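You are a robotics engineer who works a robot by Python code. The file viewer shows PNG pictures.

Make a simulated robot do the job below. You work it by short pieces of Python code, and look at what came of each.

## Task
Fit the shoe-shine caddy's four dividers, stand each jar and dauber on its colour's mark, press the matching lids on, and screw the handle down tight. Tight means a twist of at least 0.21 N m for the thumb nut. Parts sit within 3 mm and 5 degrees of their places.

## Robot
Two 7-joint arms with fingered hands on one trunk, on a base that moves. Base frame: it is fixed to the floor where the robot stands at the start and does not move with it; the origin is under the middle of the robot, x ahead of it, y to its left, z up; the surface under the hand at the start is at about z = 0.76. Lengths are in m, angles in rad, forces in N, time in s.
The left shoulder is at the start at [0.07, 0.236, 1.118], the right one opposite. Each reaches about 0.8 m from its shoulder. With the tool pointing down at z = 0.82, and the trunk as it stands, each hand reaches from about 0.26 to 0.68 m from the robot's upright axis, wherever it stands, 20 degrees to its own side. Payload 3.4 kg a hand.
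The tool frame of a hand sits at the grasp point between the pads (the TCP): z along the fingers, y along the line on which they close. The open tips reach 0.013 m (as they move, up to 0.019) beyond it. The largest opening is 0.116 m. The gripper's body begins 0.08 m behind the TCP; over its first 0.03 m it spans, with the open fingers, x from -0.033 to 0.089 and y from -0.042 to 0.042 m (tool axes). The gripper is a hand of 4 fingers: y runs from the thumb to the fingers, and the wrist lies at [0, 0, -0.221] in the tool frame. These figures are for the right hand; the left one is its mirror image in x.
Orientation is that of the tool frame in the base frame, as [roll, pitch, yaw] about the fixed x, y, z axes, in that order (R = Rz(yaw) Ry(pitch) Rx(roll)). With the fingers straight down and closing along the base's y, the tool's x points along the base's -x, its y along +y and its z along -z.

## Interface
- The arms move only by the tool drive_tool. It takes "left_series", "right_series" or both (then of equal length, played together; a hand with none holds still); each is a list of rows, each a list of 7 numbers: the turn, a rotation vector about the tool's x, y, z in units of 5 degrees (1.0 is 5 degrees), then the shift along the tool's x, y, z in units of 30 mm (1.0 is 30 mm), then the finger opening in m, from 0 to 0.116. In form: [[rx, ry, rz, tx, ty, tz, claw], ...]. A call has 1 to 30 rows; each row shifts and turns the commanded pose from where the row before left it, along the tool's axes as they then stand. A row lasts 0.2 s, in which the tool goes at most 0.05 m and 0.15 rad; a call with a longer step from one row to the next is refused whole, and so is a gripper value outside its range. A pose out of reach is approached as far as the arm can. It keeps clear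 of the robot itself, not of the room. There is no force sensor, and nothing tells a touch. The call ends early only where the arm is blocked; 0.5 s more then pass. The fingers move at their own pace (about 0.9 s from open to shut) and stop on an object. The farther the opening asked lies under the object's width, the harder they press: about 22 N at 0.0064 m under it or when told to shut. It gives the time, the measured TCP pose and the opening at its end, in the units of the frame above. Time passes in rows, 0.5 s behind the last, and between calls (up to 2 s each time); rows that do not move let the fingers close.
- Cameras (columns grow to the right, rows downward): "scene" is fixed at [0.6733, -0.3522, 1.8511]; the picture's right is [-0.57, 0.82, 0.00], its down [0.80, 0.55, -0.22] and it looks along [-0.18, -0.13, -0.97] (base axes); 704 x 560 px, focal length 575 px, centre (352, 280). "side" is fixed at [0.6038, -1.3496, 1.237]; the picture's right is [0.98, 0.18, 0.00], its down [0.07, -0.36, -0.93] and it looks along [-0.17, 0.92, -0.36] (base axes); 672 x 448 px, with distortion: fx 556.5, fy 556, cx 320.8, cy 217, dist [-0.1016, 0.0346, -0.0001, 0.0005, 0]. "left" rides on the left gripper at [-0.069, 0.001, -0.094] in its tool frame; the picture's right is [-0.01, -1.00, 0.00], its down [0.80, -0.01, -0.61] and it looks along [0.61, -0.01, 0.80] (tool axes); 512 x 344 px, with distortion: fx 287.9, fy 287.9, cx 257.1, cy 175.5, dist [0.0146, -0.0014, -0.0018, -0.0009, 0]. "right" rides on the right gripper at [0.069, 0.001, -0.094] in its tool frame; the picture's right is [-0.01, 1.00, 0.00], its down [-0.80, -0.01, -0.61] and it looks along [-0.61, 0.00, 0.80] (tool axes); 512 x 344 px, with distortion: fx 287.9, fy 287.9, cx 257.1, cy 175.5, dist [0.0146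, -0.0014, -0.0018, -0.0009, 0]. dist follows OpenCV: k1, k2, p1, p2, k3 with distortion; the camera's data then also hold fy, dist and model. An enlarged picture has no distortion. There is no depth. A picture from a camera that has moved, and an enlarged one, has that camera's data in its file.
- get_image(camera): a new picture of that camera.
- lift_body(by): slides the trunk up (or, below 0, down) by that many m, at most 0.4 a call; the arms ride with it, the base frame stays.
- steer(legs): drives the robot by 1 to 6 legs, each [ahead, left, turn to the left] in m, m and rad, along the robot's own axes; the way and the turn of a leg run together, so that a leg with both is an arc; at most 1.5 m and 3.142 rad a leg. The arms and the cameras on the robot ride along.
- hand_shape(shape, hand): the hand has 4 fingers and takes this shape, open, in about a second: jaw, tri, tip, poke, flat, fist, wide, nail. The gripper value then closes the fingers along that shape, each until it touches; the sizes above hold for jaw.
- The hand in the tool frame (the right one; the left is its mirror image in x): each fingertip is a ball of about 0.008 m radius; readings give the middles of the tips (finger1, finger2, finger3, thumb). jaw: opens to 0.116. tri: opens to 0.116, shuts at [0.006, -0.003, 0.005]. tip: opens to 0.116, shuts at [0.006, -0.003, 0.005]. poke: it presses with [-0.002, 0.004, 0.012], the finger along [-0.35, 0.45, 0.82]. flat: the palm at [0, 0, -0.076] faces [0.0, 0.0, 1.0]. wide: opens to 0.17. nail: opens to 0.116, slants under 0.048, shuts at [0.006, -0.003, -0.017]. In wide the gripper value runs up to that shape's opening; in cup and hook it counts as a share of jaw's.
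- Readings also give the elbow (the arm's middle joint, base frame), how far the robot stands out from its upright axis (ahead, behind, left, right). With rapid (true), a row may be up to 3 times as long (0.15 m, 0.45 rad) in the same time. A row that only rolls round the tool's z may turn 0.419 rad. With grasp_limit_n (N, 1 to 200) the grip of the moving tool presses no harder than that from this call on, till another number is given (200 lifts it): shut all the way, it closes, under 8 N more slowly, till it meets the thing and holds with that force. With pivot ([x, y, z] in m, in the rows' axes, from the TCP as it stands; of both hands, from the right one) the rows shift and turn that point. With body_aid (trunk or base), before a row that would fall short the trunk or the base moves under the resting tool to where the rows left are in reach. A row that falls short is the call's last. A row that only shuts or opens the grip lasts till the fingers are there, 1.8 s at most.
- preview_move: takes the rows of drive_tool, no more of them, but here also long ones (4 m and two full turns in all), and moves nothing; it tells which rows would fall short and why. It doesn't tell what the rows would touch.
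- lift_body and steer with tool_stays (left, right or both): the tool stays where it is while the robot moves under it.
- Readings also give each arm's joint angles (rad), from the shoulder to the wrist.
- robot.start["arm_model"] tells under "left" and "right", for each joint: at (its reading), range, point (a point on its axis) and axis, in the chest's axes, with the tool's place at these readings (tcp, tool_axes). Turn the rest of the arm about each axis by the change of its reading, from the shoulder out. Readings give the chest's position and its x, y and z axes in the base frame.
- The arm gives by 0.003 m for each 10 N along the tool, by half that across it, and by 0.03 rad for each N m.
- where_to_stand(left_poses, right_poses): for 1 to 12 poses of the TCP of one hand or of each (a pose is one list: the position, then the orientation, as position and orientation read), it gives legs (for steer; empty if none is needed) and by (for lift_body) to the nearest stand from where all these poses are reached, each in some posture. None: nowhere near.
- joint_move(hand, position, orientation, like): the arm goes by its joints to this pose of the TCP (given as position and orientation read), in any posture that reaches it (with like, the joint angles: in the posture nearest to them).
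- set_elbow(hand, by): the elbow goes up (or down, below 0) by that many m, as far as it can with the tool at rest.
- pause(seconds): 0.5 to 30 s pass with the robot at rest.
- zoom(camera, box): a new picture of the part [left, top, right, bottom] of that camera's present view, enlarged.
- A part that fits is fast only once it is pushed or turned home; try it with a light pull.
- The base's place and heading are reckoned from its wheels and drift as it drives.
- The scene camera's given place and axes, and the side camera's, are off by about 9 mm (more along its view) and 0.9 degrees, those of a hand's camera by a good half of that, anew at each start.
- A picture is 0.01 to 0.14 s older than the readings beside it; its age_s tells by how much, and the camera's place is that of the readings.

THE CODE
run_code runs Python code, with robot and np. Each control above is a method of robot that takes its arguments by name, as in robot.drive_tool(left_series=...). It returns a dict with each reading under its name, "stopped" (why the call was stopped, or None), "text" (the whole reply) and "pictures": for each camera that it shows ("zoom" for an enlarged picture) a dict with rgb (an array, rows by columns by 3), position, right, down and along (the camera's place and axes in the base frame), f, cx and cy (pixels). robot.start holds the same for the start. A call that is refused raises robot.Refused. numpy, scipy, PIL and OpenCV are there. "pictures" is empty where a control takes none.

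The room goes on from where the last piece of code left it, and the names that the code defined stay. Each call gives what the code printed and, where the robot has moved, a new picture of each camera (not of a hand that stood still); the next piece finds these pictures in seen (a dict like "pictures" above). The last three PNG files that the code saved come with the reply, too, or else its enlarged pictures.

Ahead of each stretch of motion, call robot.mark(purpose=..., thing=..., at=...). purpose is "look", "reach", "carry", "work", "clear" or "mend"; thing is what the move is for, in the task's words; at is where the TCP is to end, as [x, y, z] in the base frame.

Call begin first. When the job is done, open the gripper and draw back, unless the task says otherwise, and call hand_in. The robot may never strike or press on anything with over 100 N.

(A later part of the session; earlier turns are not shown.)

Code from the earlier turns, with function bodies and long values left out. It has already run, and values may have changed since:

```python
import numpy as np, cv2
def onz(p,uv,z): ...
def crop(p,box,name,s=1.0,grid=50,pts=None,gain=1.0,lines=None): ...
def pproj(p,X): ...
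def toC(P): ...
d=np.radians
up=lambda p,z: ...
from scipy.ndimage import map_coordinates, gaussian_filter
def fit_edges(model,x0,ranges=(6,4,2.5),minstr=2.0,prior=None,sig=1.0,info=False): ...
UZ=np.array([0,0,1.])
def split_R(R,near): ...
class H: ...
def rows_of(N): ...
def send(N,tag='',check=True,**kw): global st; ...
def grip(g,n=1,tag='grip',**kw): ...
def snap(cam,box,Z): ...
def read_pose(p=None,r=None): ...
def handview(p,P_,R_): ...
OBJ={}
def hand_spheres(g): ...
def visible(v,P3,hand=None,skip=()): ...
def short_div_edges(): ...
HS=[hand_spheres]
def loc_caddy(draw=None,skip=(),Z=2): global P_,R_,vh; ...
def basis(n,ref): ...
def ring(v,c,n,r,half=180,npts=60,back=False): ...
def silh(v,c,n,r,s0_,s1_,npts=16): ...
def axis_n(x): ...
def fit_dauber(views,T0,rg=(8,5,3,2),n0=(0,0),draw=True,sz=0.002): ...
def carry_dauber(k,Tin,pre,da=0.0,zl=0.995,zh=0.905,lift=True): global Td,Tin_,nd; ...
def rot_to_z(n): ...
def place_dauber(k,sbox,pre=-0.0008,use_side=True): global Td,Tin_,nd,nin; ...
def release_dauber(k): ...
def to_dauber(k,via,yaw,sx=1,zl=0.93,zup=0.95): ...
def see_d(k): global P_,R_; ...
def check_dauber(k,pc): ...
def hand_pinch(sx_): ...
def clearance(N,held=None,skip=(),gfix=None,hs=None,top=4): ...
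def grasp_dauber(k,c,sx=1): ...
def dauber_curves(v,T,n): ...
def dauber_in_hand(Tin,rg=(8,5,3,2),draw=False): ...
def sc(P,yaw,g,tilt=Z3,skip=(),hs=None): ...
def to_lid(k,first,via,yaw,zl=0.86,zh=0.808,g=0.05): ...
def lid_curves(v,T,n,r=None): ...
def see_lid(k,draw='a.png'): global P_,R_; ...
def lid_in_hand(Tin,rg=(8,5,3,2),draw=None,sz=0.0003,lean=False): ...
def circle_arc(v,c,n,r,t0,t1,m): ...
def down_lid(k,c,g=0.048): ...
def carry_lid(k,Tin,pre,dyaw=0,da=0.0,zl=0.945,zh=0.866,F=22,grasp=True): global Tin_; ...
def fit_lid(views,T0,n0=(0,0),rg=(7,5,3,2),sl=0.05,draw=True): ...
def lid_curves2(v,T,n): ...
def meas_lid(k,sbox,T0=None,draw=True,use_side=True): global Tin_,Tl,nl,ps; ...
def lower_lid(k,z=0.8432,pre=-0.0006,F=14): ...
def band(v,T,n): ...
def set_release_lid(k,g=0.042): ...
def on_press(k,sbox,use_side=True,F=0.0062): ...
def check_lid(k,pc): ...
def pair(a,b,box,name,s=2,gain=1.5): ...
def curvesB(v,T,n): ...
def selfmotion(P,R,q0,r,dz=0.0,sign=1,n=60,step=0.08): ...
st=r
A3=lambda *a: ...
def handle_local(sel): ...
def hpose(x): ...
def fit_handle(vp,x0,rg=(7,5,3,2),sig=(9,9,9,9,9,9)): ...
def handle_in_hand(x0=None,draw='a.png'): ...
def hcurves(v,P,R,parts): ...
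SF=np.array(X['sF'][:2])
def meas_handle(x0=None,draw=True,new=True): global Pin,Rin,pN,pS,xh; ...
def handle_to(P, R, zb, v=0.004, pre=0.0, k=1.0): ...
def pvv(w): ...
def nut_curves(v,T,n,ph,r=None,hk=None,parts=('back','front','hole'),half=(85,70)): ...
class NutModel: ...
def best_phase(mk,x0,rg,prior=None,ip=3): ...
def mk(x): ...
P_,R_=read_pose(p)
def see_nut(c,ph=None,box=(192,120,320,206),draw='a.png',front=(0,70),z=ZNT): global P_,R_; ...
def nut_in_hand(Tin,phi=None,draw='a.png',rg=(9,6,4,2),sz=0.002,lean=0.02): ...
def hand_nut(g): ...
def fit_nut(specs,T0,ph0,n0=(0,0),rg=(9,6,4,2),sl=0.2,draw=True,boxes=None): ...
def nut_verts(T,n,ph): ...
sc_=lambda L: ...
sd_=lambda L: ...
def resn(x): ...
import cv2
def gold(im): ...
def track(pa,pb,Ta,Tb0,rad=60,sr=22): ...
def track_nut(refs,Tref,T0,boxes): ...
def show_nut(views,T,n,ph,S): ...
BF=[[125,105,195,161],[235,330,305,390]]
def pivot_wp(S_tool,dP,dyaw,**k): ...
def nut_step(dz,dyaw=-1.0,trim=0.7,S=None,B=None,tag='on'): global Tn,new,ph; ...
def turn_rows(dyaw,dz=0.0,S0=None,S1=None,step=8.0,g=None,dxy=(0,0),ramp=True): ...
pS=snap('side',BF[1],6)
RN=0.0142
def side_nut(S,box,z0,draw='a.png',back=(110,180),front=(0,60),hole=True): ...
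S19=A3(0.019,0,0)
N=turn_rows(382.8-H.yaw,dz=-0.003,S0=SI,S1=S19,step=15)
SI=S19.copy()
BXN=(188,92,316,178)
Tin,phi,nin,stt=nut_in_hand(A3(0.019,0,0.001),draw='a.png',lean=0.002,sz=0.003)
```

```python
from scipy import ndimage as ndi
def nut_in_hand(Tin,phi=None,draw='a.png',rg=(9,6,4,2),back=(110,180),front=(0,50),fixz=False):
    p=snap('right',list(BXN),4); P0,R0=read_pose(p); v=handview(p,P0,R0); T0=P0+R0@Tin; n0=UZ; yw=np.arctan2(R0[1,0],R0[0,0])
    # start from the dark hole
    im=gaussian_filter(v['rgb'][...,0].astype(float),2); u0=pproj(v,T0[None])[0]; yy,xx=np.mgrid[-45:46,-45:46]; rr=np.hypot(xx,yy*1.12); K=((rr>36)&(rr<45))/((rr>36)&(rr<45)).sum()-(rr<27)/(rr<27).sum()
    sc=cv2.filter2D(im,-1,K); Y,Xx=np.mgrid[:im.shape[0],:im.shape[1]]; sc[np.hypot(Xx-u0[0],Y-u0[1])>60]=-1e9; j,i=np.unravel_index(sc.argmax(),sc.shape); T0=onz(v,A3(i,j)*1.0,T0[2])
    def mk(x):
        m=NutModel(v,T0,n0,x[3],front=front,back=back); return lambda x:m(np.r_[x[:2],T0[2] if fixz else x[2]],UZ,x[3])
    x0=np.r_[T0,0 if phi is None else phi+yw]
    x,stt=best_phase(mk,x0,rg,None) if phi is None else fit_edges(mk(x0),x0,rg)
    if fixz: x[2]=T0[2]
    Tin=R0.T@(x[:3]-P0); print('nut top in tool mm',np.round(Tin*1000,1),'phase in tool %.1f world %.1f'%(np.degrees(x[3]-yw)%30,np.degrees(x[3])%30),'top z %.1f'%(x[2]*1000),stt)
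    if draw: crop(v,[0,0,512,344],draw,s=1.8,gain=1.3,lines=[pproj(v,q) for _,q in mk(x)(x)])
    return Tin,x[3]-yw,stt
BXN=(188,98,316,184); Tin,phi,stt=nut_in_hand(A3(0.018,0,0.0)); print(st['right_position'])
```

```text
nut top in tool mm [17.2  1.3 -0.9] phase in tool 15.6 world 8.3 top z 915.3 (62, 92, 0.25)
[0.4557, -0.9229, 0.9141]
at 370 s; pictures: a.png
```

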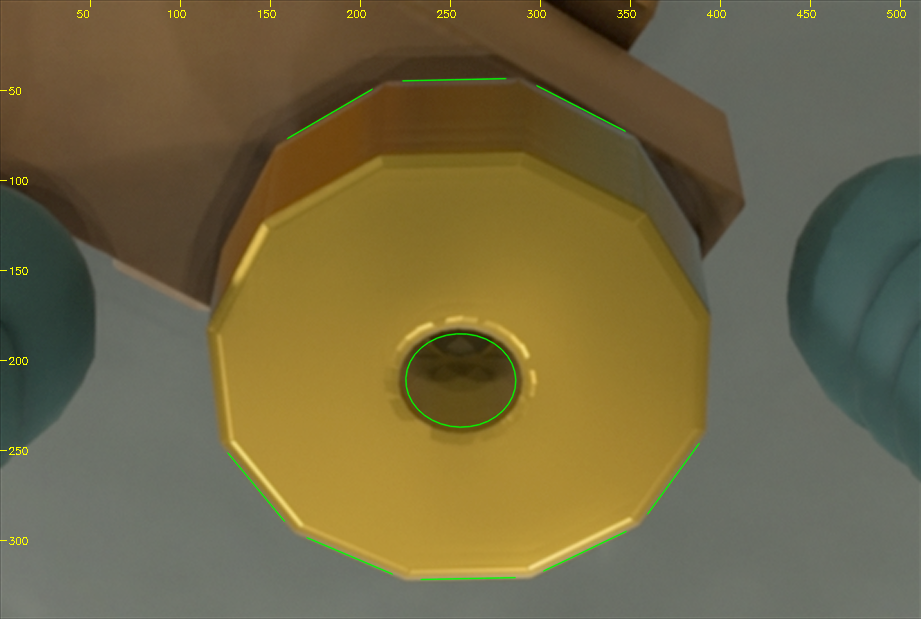

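```python
grip(0.019,tag='pinch',grasp_limit_n=18); HS[0]=hand_nut; print(st['right_fingertips'])
send(turn_rows(287-H.yaw,dz=-0.0005),'turn'); print(st['right_fingertips'],st['right_position'])
xs,stt=side_nut(SF,BF[1],0.9135,draw='b.png'); Tin,phi,stt=nut_in_hand(A3(0.0195,0,0.0))
```

```text
pinch t=372.0 stopped None read-cmd mm [-0.1  0.9  1.6] dyaw -0.34 tilt [-0.02  0.11] w 0.0204 q [0.623, 1.766, -1.604, 0.997, -0.77, 0.927, -2.806]
[[0.0195, 0.0204, 0.0051], [-0.0186, 0.0102, 0.0017], [-0.0199, -0.0087, 0.0007], [0.0185, -0.0182, 0.0041]]
turn t=375.2 stopped None read-cmd mm [-2.4 -1.8  0.6] dyaw 0.06 tilt [-0.06  0.38] w 0.0202 q [0.464, 1.803, -1.456, 1.126, -0.801, 0.873, -1.04]
[[0.0195, 0.0204, 0.0051], [-0.0193, 0.0105, 0.0019], [-0.0191, -0.0098, 0.0019], [0.0185, -0.0182, 0.0041]] [0.4659, -0.9003, 0.9134]
side: nut bottom z 901.20 across 0.04 phase 4.1 (93, 99, 0.78)
nut top in tool mm [18.7  0.8 -1. ] phase in tool 26.1 world 13.1 top z 914.8 (62, 92, 0.18)
at 375 s; pictures: scene, right, side, b.png, a.png
```

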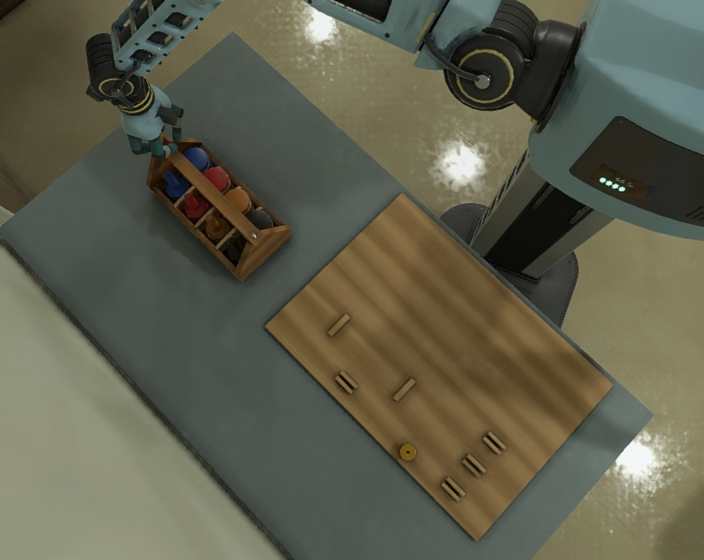

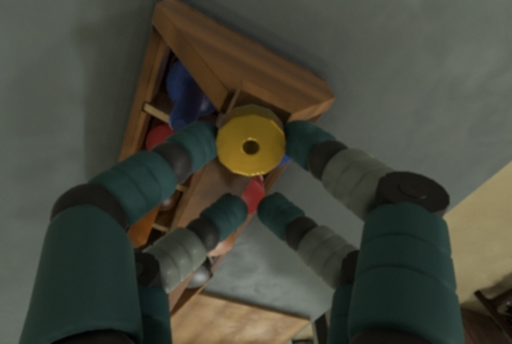

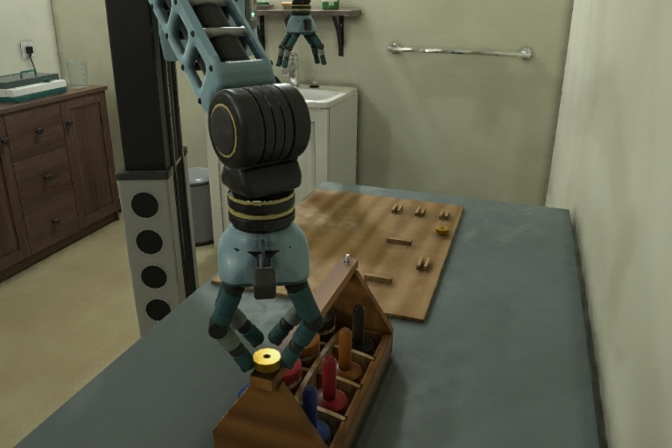

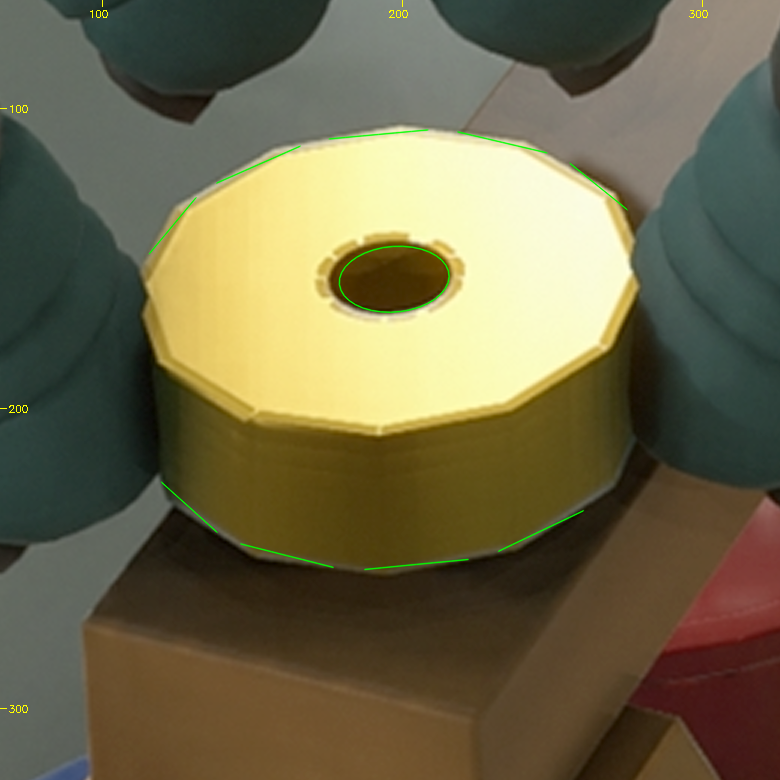

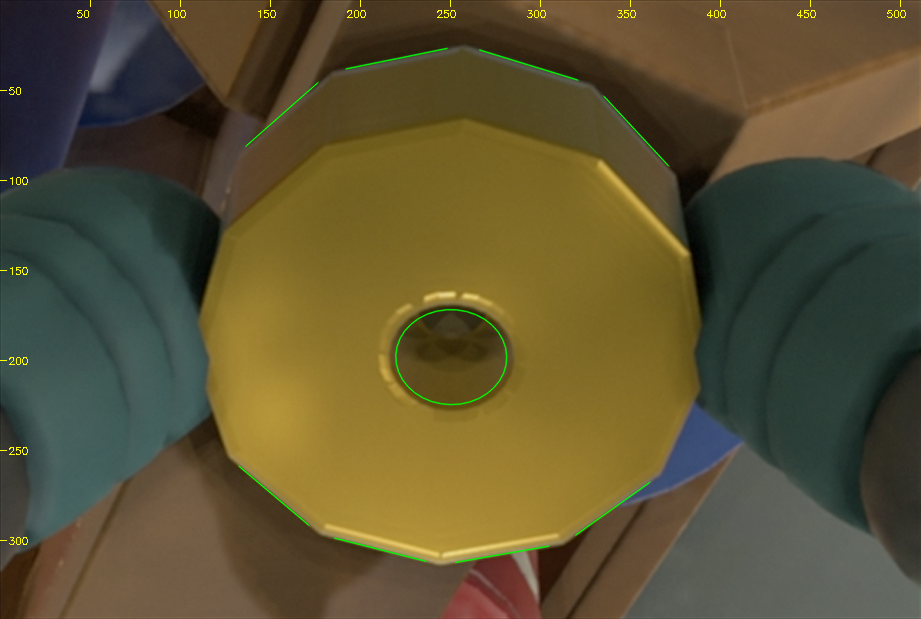

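```python
def side_nut(S,box,z0,ph0,draw='a.png',back=(110,180),front=(0,60),hole=False):
    v=snap('side',box,6); T0=up(S,z0); m=NutModel(v,T0,UZ,ph0,back=back,front=front,hole=hole); e=np.cross(UZ,np.array(v['position'])-T0); e/=np.linalg.norm(e)
    mdl=lambda x:m(up(S,x[0])+e*x[2],UZ,x[1],x[3])
    x,stt=fit_edges(mdl,np.r_[z0,ph0,0,RN],(9,6,4,2))
    print('side: nut bottom z %.2f'%((x[0]-0.013)*1000),'across %.2f'%(x[2]*1000),'phase %.1f r %.2f'%(np.degrees(x[1])%30,x[3]*1000),stt)
    if draw:
        uv=pproj(v,up(S,x[0])[None])[0]; crop(v,[max(0,int(uv[0]-130)),max(0,int(uv[1]-90)),int(uv[0]+130),int(uv[1]+170)],draw,s=3,gain=1.3,grid=100,lines=[pproj(v,q) for _,q in mdl(x)])
    return x,stt,v
xs,stt,vs1=side_nut(SF,BF[1],0.9142,d(13.1))
# same fit on the earlier picture (before this stroke)
m=NutModel(pS,up(SF,0.9145),UZ,d(8.3),back=(110,180),front=(0,60),hole=False); e=np.cross(UZ,np.array(pS['position'])-up(SF,0.9145)); e/=np.linalg.norm(e)
x,stt=fit_edges(lambda x:m(up(SF,x[0])+e*x[2],UZ,x[1],x[3]),np.r_[0.9145,d(8.3),0,RN],(9,6,4,2)); print((x[0]-0.013)*1000,x[2]*1000,np.degrees(x[1]),x[3],stt)
pair(pS,vs1,[70,60,330,330],'b.png',s=2.6,gain=1.3)
```

```text
side: nut bottom z 901.16 across -0.19 phase 13.1 r 14.42 (56, 56, 0.13)
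901.3889171664606 -0.13500771588662158 8.282509675421755 0.0144038412156133 (57, 63, 0.23)
at 375 s; pictures: a.png, b.png
```

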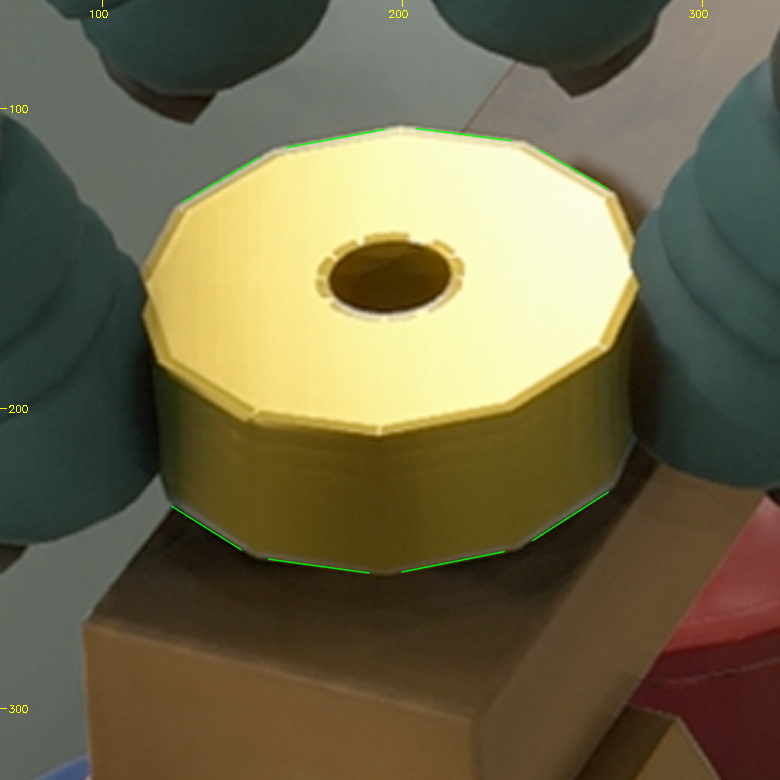

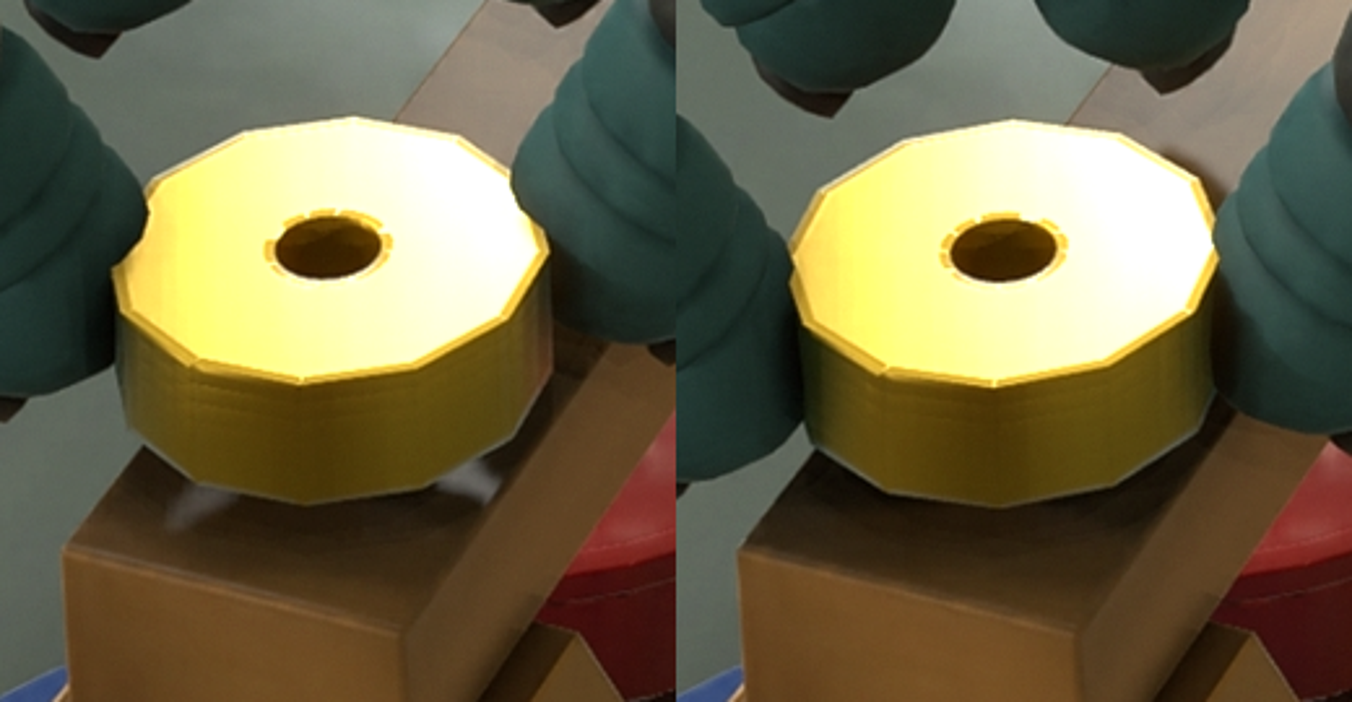

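```python
def cw_limit(cands,**k):
    for y in cands:
        N=turn_rows(y-H.yaw,step=14,**k); r=robot.preview_move(right_series=rows_of(N))
        if 'right hand would fall short' not in r: return y
ye=cw_limit([50,54,58,62,66,70]); print('limit',ye); ye+=3
send(turn_rows(ye-H.yaw,dz=-0.0005,step=14),'turn',rapid=True); print(st['right_fingertips'],st['right_position'])
Tin,phi,stt=nut_in_hand(A3(0.019,0,0.0))
pF=snap('scene',BF[0],6); pS=snap('side',BF[1],6); crop(pF,[40,60,340,330],'b.png',s=2.5,gain=1.4); crop(pS,[40,40,360,330],'c.png',s=2.5,gain=1.3)
```

```text
limit 50
turn t=379.4 stopped None read-cmd mm [-2.9 -0.7  1.5] dyaw -0.40 tilt [0.1  0.32] w 0.0203 q [0.077, 1.721, -1.213, 0.888, -0.557, 0.927, 2.85]
[[0.0191, 0.0191, 0.0053], [-0.0193, 0.0105, 0.0019], [-0.0191, -0.0098, 0.0019], [0.0186, -0.0188, 0.0039]] [0.4595, -0.9325, 0.9138]
nut top in tool mm [19.3  0.  -0.3] phase in tool 11.0 world 3.6 top z 914.5 (71, 92, 0.15)
at 379 s; pictures: scene, right, side, a.png, b.png, c.png
```

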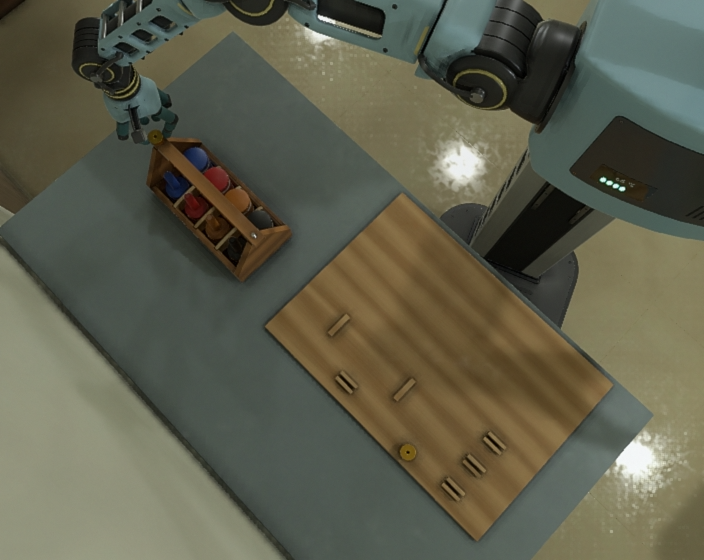

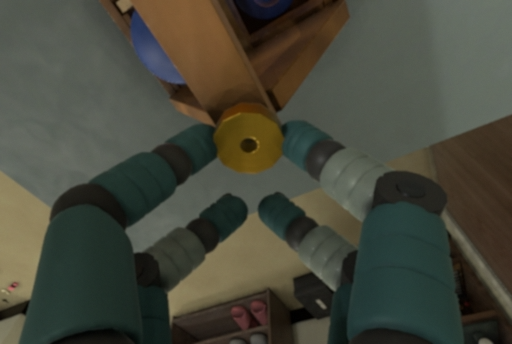

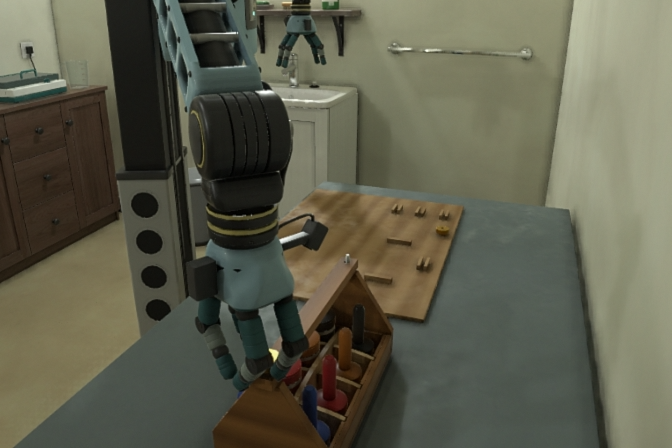

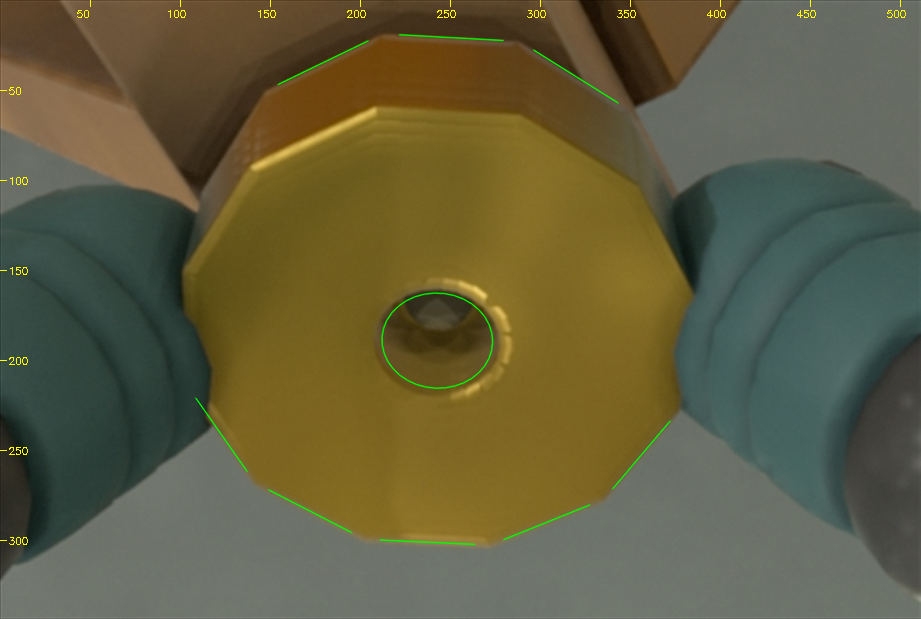

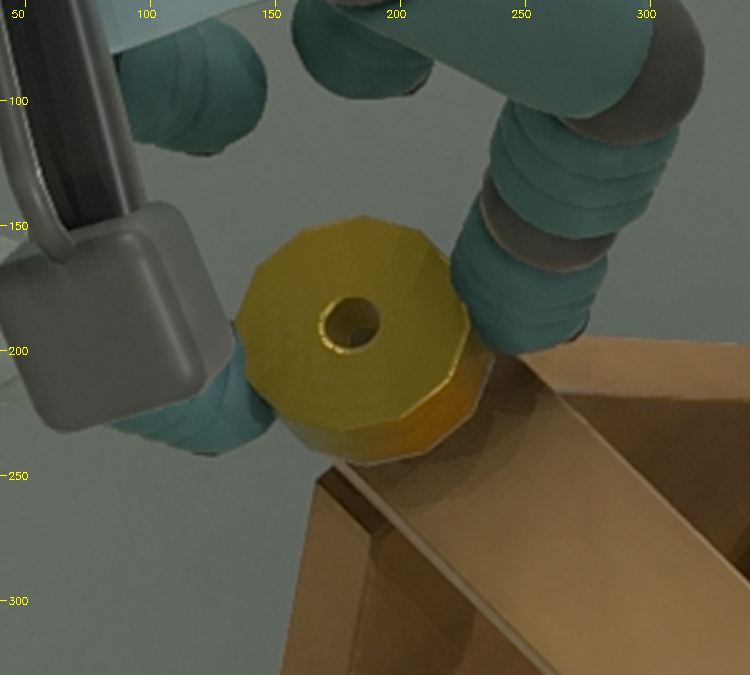

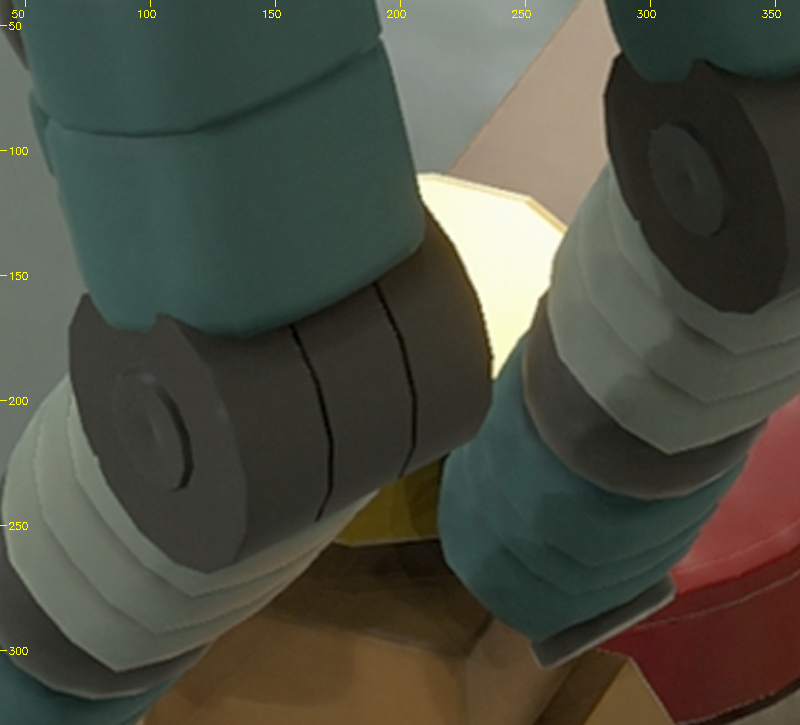

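```python
def side_z(S,box,z0,ph0,draw=None):
    v=snap('side',box,6); T0=up(S,z0); P0,R0=read_pose(v); Sp=HS[0](st['right_gripper_width']).copy(); Sp[:,3]+=0.001
    def pts(z):
        L=nut_curves(v,up(S,z),UZ,ph0,0.0144); return [t for i,dm,t,b in L if dm>105]+[b for i,dm,t,b in L if dm<75]
    keep=[i for i,q in enumerate(pts(z0)) if visible(v,q,(P0,R0,Sp),skip=('nF','nN','stud')).sum()>=5]
    if not keep: print('side: hidden'); return None
    mdl=lambda x:[(v,pts(x[0])[i]) for i in keep]; x,stt=fit_edges(mdl,[z0],(8,5,3,2)); print('side: nut bottom z %.2f'%((x[0]-0.013)*1000),stt)
    if draw:
        uv=pproj(v,up(S,x[0])[None])[0]; crop(v,[max(0,int(uv[0]-130)),max(0,int(uv[1]-90)),int(uv[0]+130),int(uv[1]+170)],draw,s=2.6,gain=1.3,grid=100,lines=[pproj(v,q) for _,q in mdl(x)])
    return x[0]
def world_phase(phi): return np.degrees(phi)+H.yaw
def regrip(ymax,F=18,dz=0.0,dxy=(0,0)):
    global Tin,phi
    pw=world_phase(phi); ys=ymax-((ymax-(pw+15))%30)
    grip(0.037,tag='open'); HS[0]=hand_spheres
    send(turn_rows(ys-H.yaw,dz=dz,step=19,dxy=dxy),'wind back',rapid=True)
    Tin,phi,stt=nut_in_hand(A3(0.018,0,Tin[2]),draw=None); assert abs(Tin[0]-0.019)<0.0035 and abs(Tin[1])<0.0035
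    grip(0.019,tag='pinch',grasp_limit_n=F); HS[0]=hand_nut
def stroke(ye,dz=0.0,step=15,**k):
    global Tin,phi
    send(turn_rows(ye-H.yaw,dz=dz,step=step),'turn',rapid=step>8.5,**k); print(st['right_fingertips'],st['right_position'])
    Tin,phi,stt=nut_in_hand(A3(0.019,0,Tin[2]))
ZN=side_z(SF,BF[1],0.9136,d(world_phase(phi)))
regrip(391); stroke(52,dz=-0.0006); ZN=side_z(SF,BF[1],ZN-0.0009,d(world_phase(phi)),draw='b.png')
```

```text
side: hidden
open t=380.5 stopped None read-cmd mm [-1.  -0.2  2. ] dyaw -0.06 tilt [-0.06  0.3 ] w 0.0362 q [0.079, 1.719, -1.211, 0.888, -0.559, 0.929, 2.847]
wind back t=384.8 stopped None read-cmd mm [-2.1 -0.2  1.9] dyaw 0.04 tilt [-0.28 -0.16] w 0.0365 q [0.579, 1.778, -1.574, 1.011, -0.754, 0.918, -2.749]
nut top in tool mm [18.2 -0.1  0.2] phase in tool 14.0 world 3.0 top z 914.5 (67, 92, 0.34)
pinch t=386.2 stopped None read-cmd mm [-2.5 -1.5  0.7] dyaw -0.01 tilt [-0.3 -0.1] w 0.0197 q [0.579, 1.773, -1.574, 1.005, -0.754, 0.92, -2.747]
turn t=391.4 stopped None read-cmd mm [-2.1 -0.6  1. ] dyaw -0.15 tilt [-0.05  0.3 ] w 0.02 q [0.052, 1.726, -1.196, 0.897, -0.546, 0.92, 2.862]
[[0.018, 0.0191, 0.005], [-0.0187, 0.0129, 0.0036], [-0.0187, -0.0129, 0.0051], [0.0192, -0.0198, 0.0055]] [0.4601, -0.9322, 0.9127]
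nut top in tool mm [18.6 -0.4  0.8] phase in tool 27.7 world 19.5 top z 912.7 (67, 92, 0.12)
Traceback (most recent call last):
  File "code162", line 24, in <module>
    regrip(391); stroke(52,dz=-0.0006); ZN=side_z(SF,BF[1],ZN-0.0009,d(world_phase(phi)),draw='b.png')
                                                           ~~^~~~~~~
TypeError: unsupported operand type(s) for -: 'NoneType' and 'float'
at 391 s; pictures: scene, side, a.png
```

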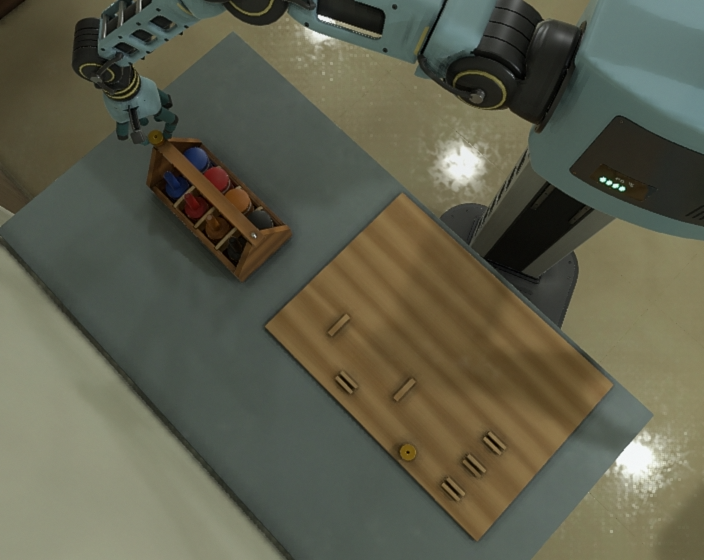

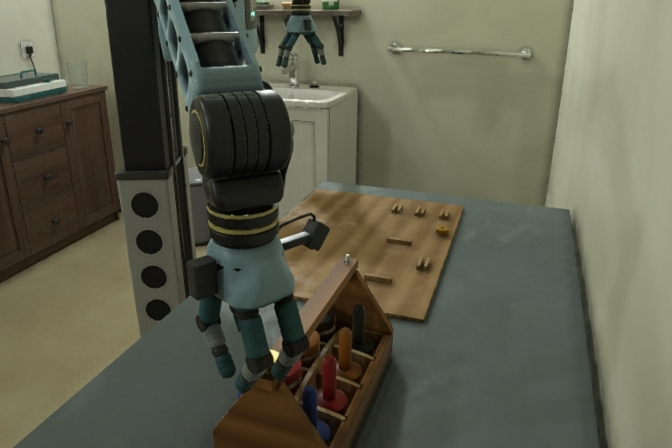

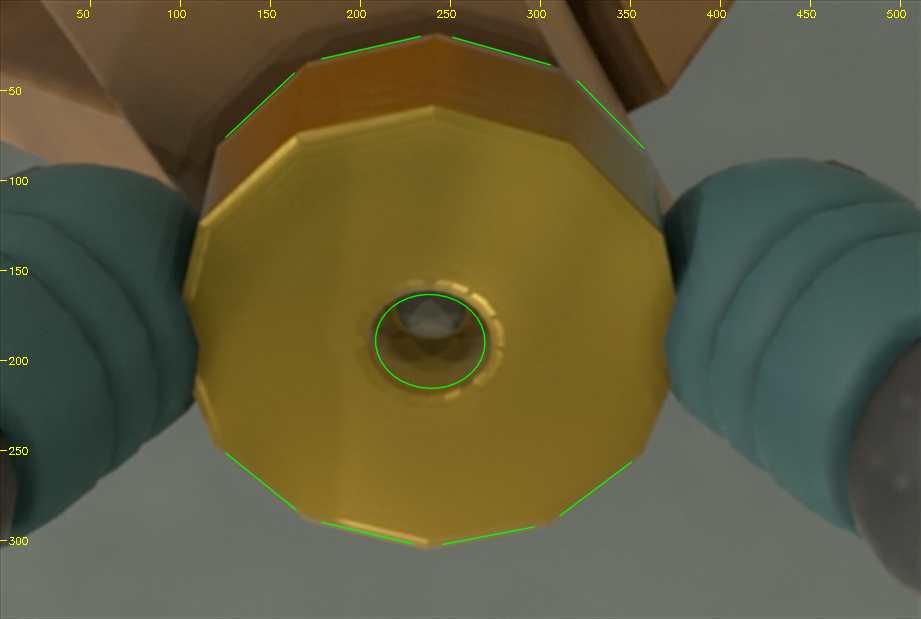

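```python
def side_z(S,box,z0,ph0,draw=None,v=None):
    v=v or snap('side',box,6); f=v['rgb'].astype(float); G=((f[...,0]>200)&(f[...,1]>170))|gold(v['rgb'])
    def pts(z):
        L=nut_curves(v,up(S,z),UZ,ph0,0.0144); return [t for i,dm,t,b in L if dm>105]+[b for i,dm,t,b in L if dm<75]
    c=pproj(v,up(S,z0-0.0045)[None])[0]; keep=[]
    for i,q in enumerate(pts(z0)):
        uv=pproj(v,q); u=c-uv; u/=np.linalg.norm(u,axis=1)[:,None]; a=np.round(uv+u*7).astype(int); b=np.round(uv-u*7).astype(int)
        o=f[b[:,1],b[:,0]]; teal=(o[:,1]>1.25*o[:,0])
        ok=G[a[:,1],a[:,0]]&~G[b[:,1],b[:,0]]&~teal
        if ok.sum()>=4: keep.append((i,ok))
    if not keep: print('side: hidden'); return z0
    mdl=lambda x:[(v,pts(x[0])[i][ok]) for i,ok in keep]; x,stt=fit_edges(mdl,[z0],(6,4,3,2)); print('side: nut bottom z %.2f'%((x[0]-0.013)*1000),stt)
    if draw:
        uv=pproj(v,up(S,x[0])[None])[0]; crop(v,[max(0,int(uv[0]-130)),max(0,int(uv[1]-90)),int(uv[0]+130),int(uv[1]+170)],draw,s=2.6,gain=1.3,grid=100,lines=[pproj(v,q) for _,q in mdl(x)])
    return x[0]
side_z(SF,None,0.9142,d(13.1),v=vs1); side_z(SF,None,0.9136,d(3.6),v=pS)
ZN=side_z(SF,BF[1],0.9127,d(world_phase(phi)),draw='b.png')
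```

```text
side: nut bottom z 901.16 (64, 65, 0.43)
side: nut bottom z 900.50 (17, 17, 0.15)
side: nut bottom z 899.60 (11, 11, 0.02)
at 391 s; pictures: b.png
```

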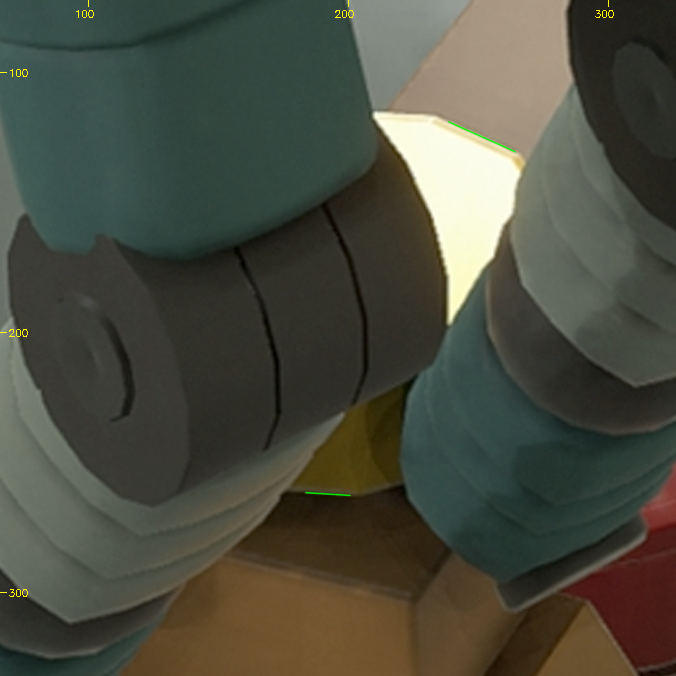

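```python
regrip(391); stroke(52,dz=-0.0003); ZN=side_z(SF,BF[1],ZN-0.0009,d(world_phase(phi)),draw='b.png')
```

```text
open t=392.7 stopped None read-cmd mm [0.6 0.5 1.6] dyaw 0.14 tilt [-0.06  0.38] w 0.0358 q [0.052, 1.726, -1.196, 0.897, -0.55, 0.922, 2.859]
wind back t=396.8 stopped None read-cmd mm [-1.9 -0.1  1.4] dyaw 0.25 tilt [-0.03 -0.  ] w 0.0364 q [0.574, 1.787, -1.574, 1.038, -0.757, 0.908, -2.491]
nut top in tool mm [18.4  0.4  1.2] phase in tool 14.6 world 19.5 top z 912.3 (77, 92, 0.19)
pinch t=398.2 stopped None read-cmd mm [-1.4 -1.   0.4] dyaw 0.13 tilt [-0.04  0.05] w 0.0205 q [0.572, 1.787, -1.574, 1.04, -0.759, 0.904, -2.485]
turn t=403.2 stopped None read-cmd mm [-0.8 -0.6  0.3] dyaw -0.03 tilt [-0.24  0.07] w 0.0195 q [0.042, 1.738, -1.197, 0.915, -0.532, 0.908, 2.859]
[[0.0192, 0.0189, 0.004], [-0.0186, 0.0124, 0.0027], [-0.0189, -0.0125, 0.0028], [0.0181, -0.0189, 0.0052]] [0.4614, -0.9322, 0.9117]
nut top in tool mm [18.1 -0.1  1.3] phase in tool 17.0 world 9.0 top z 911.6 (73, 92, 0.15)
side: nut bottom z 898.77 (17, 17, 0.29)
at 403 s; pictures: scene, side, a.png, b.png
```

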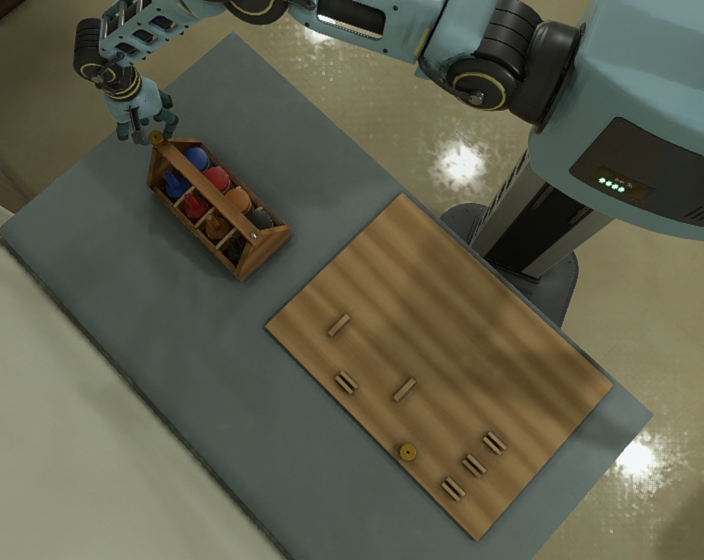

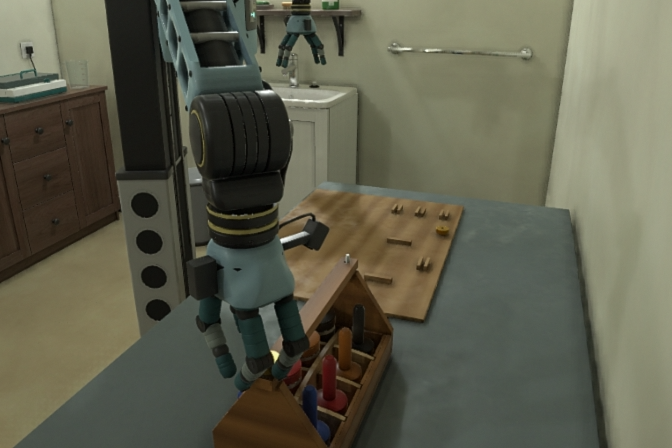

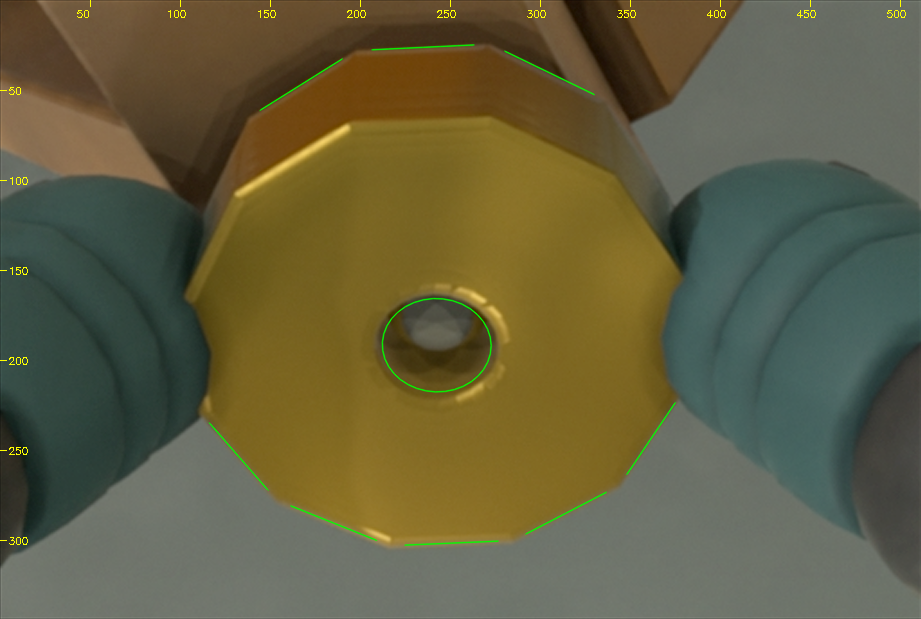

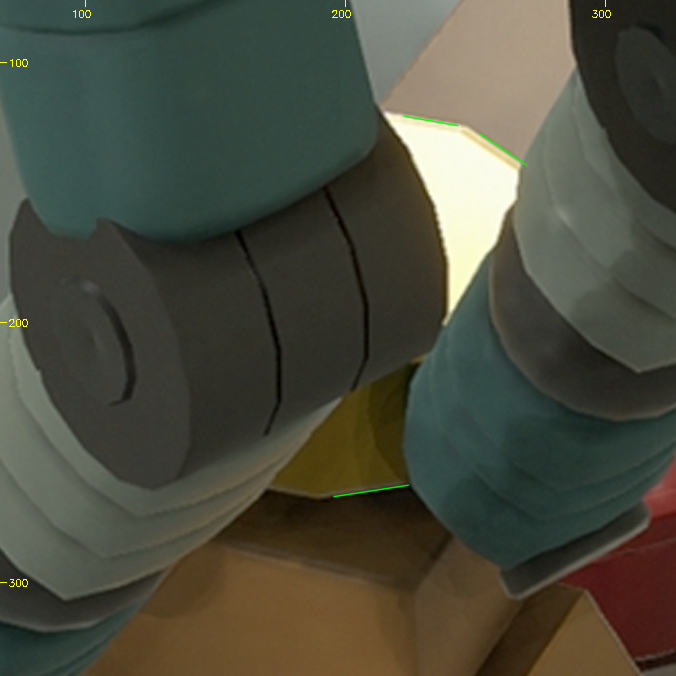

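```python
def hand_vs_caddy():
    loc_caddy(); y,t=split_R(R_,H.yaw); return np.r_[(R_.T@(P_-H.P))*1000,y-H.yaw]
regrip(391,F=25); H.g=0.015
stroke(287,step=12); ZN=side_z(SF,BF[1],ZN-0.0003,d(world_phase(phi)),draw='b.png'); print(np.round(hand_vs_caddy(),2))
```

```text
open t=404.5 stopped None read-cmd mm [-2.   0.6  1.3] dyaw 0.08 tilt [-0.24  0.07] w 0.0362 q [0.042, 1.74, -1.199, 0.918, -0.531, 0.906, 2.857]
wind back t=408.8 stopped None read-cmd mm [-1.5  0.7  1.7] dyaw 0.25 tilt [-0.16 -0.01] w 0.036 q [0.606, 1.761, -1.599, 0.991, -0.759, 0.918, -2.843]
nut top in tool mm [18.2  0.8  1.8] phase in tool 13.7 world 8.0 top z 911.7 (67, 92, 0.24)
pinch t=410.0 stopped None read-cmd mm [-1.4  0.3  0.8] dyaw -0.04 tilt [-0.26 -0.05] w 0.0193 q [0.604, 1.761, -1.597, 0.997, -0.761, 0.916, -2.836]
turn t=412.8 stopped None read-cmd mm [-1.6 -1.   1.1] dyaw -0.05 tilt [-0.06  0.2 ] w 0.0174 q [0.426, 1.806, -1.433, 1.133, -0.782, 0.859, -1.044]
[[0.0189, 0.0194, 0.0046], [-0.0191, 0.007, 0.0008], [-0.0192, -0.005, 0.0011], [0.0189, -0.0175, 0.0048]] [0.4667, -0.8995, 0.9125]
nut top in tool mm [19.1  1.3  1.2] phase in tool 17.6 world 4.5 top z 912.6 (64, 92, 0.21)
side: nut bottom z 898.56 (59, 61, 0.29)
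locate (188, 199, 0.43) vs read mm [-0.3  0.2 -0.4] | true-cmd mm [-1.6 -0.8  1.9] dyaw -0.05 tilt [-0.07  0.16]
[ 0.3   1.76 -1.92 -0.05]
at 413 s; pictures: scene, right, side, a.png, b.png
```

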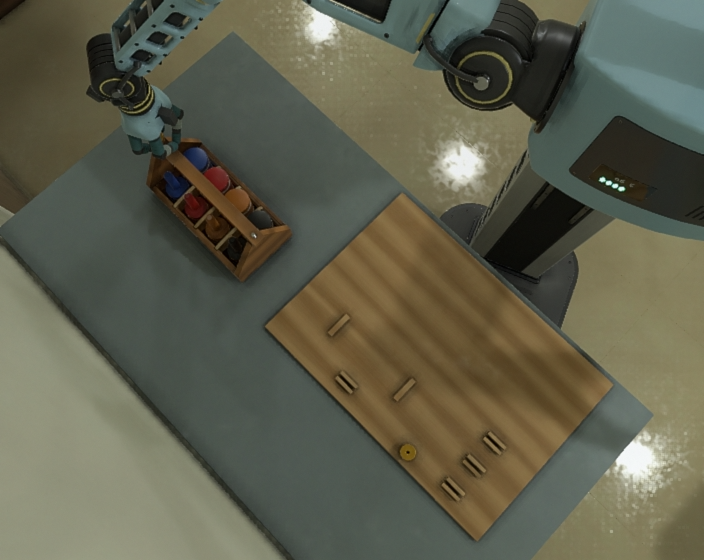

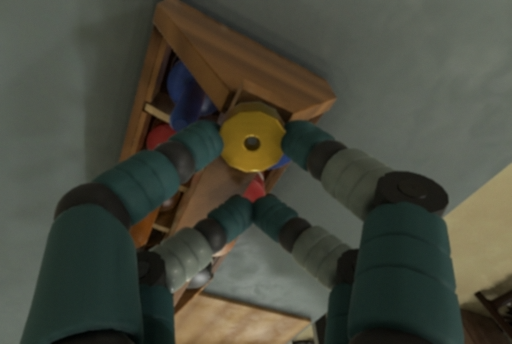

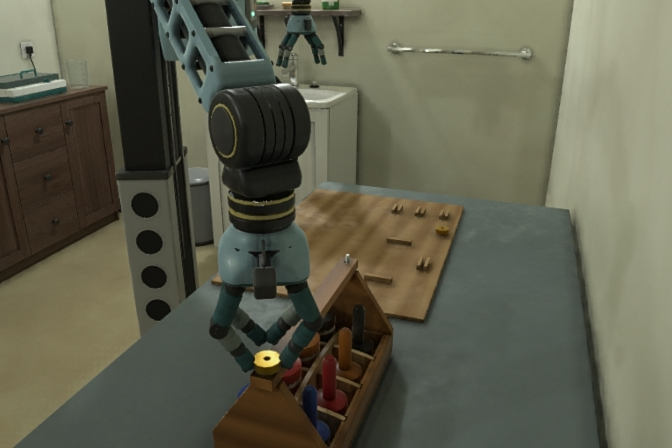

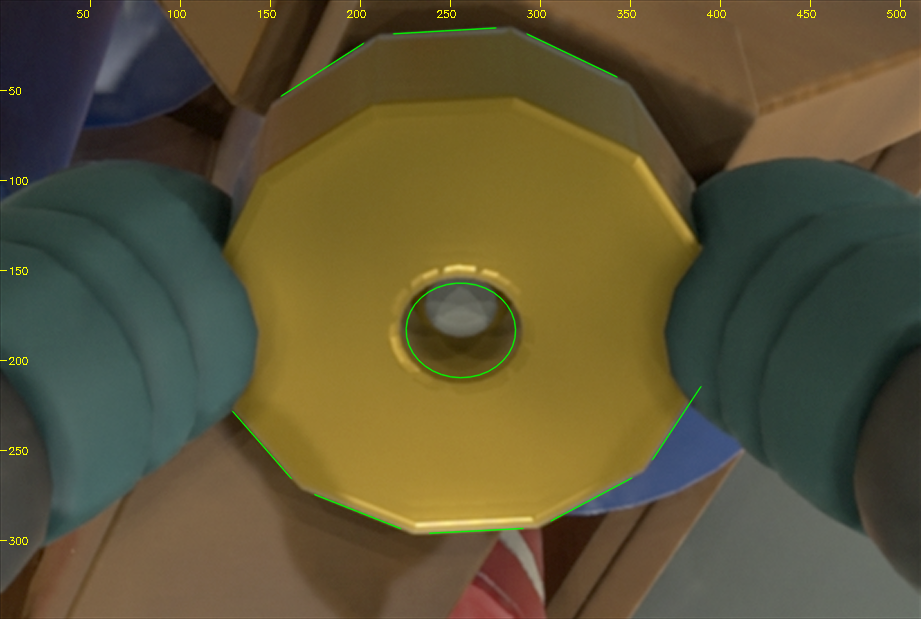

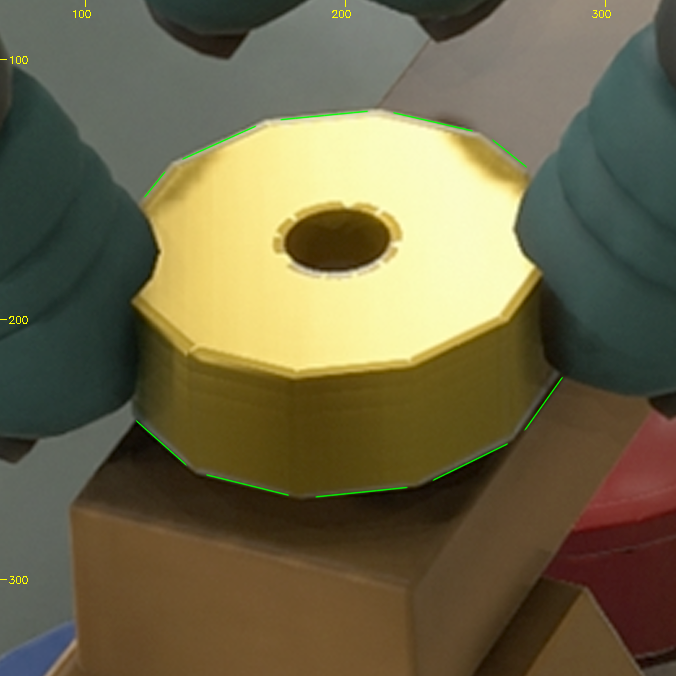

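```python
stroke(167,step=12); ZN=side_z(SF,BF[1],ZN-0.0003,d(world_phase(phi)),draw='b.png'); print(np.round(hand_vs_caddy(),2))
```

```text
turn t=415.5 stopped None read-cmd mm [-3.2 -0.7  1.7] dyaw -0.15 tilt [0.05 0.34] w 0.0175 q [0.204, 1.669, -1.159, 0.867, -0.775, 0.984, 0.986]
[[0.0192, 0.0174, 0.0043], [-0.0191, 0.007, 0.0008], [-0.0192, -0.0052, 0.001], [0.018, -0.0188, 0.0049]] [0.4892, -0.9216, 0.9131]
nut top in tool mm [18.5 -0.2  2.2] phase in tool 20.8 world 7.6 top z 911.5 (69, 92, 0.11)
side: nut bottom z 898.31 (23, 23, 0.2)
locate (125, 132, 0.31) vs read mm [-0.3 -0.9 -0.1] | true-cmd mm [-3.1 -1.6  2.1] dyaw -0.21 tilt [0.02 0.37]
[ 2.71 -2.3  -2.07 -0.21]
at 415 s; pictures: scene, right, side, a.png, b.png
```

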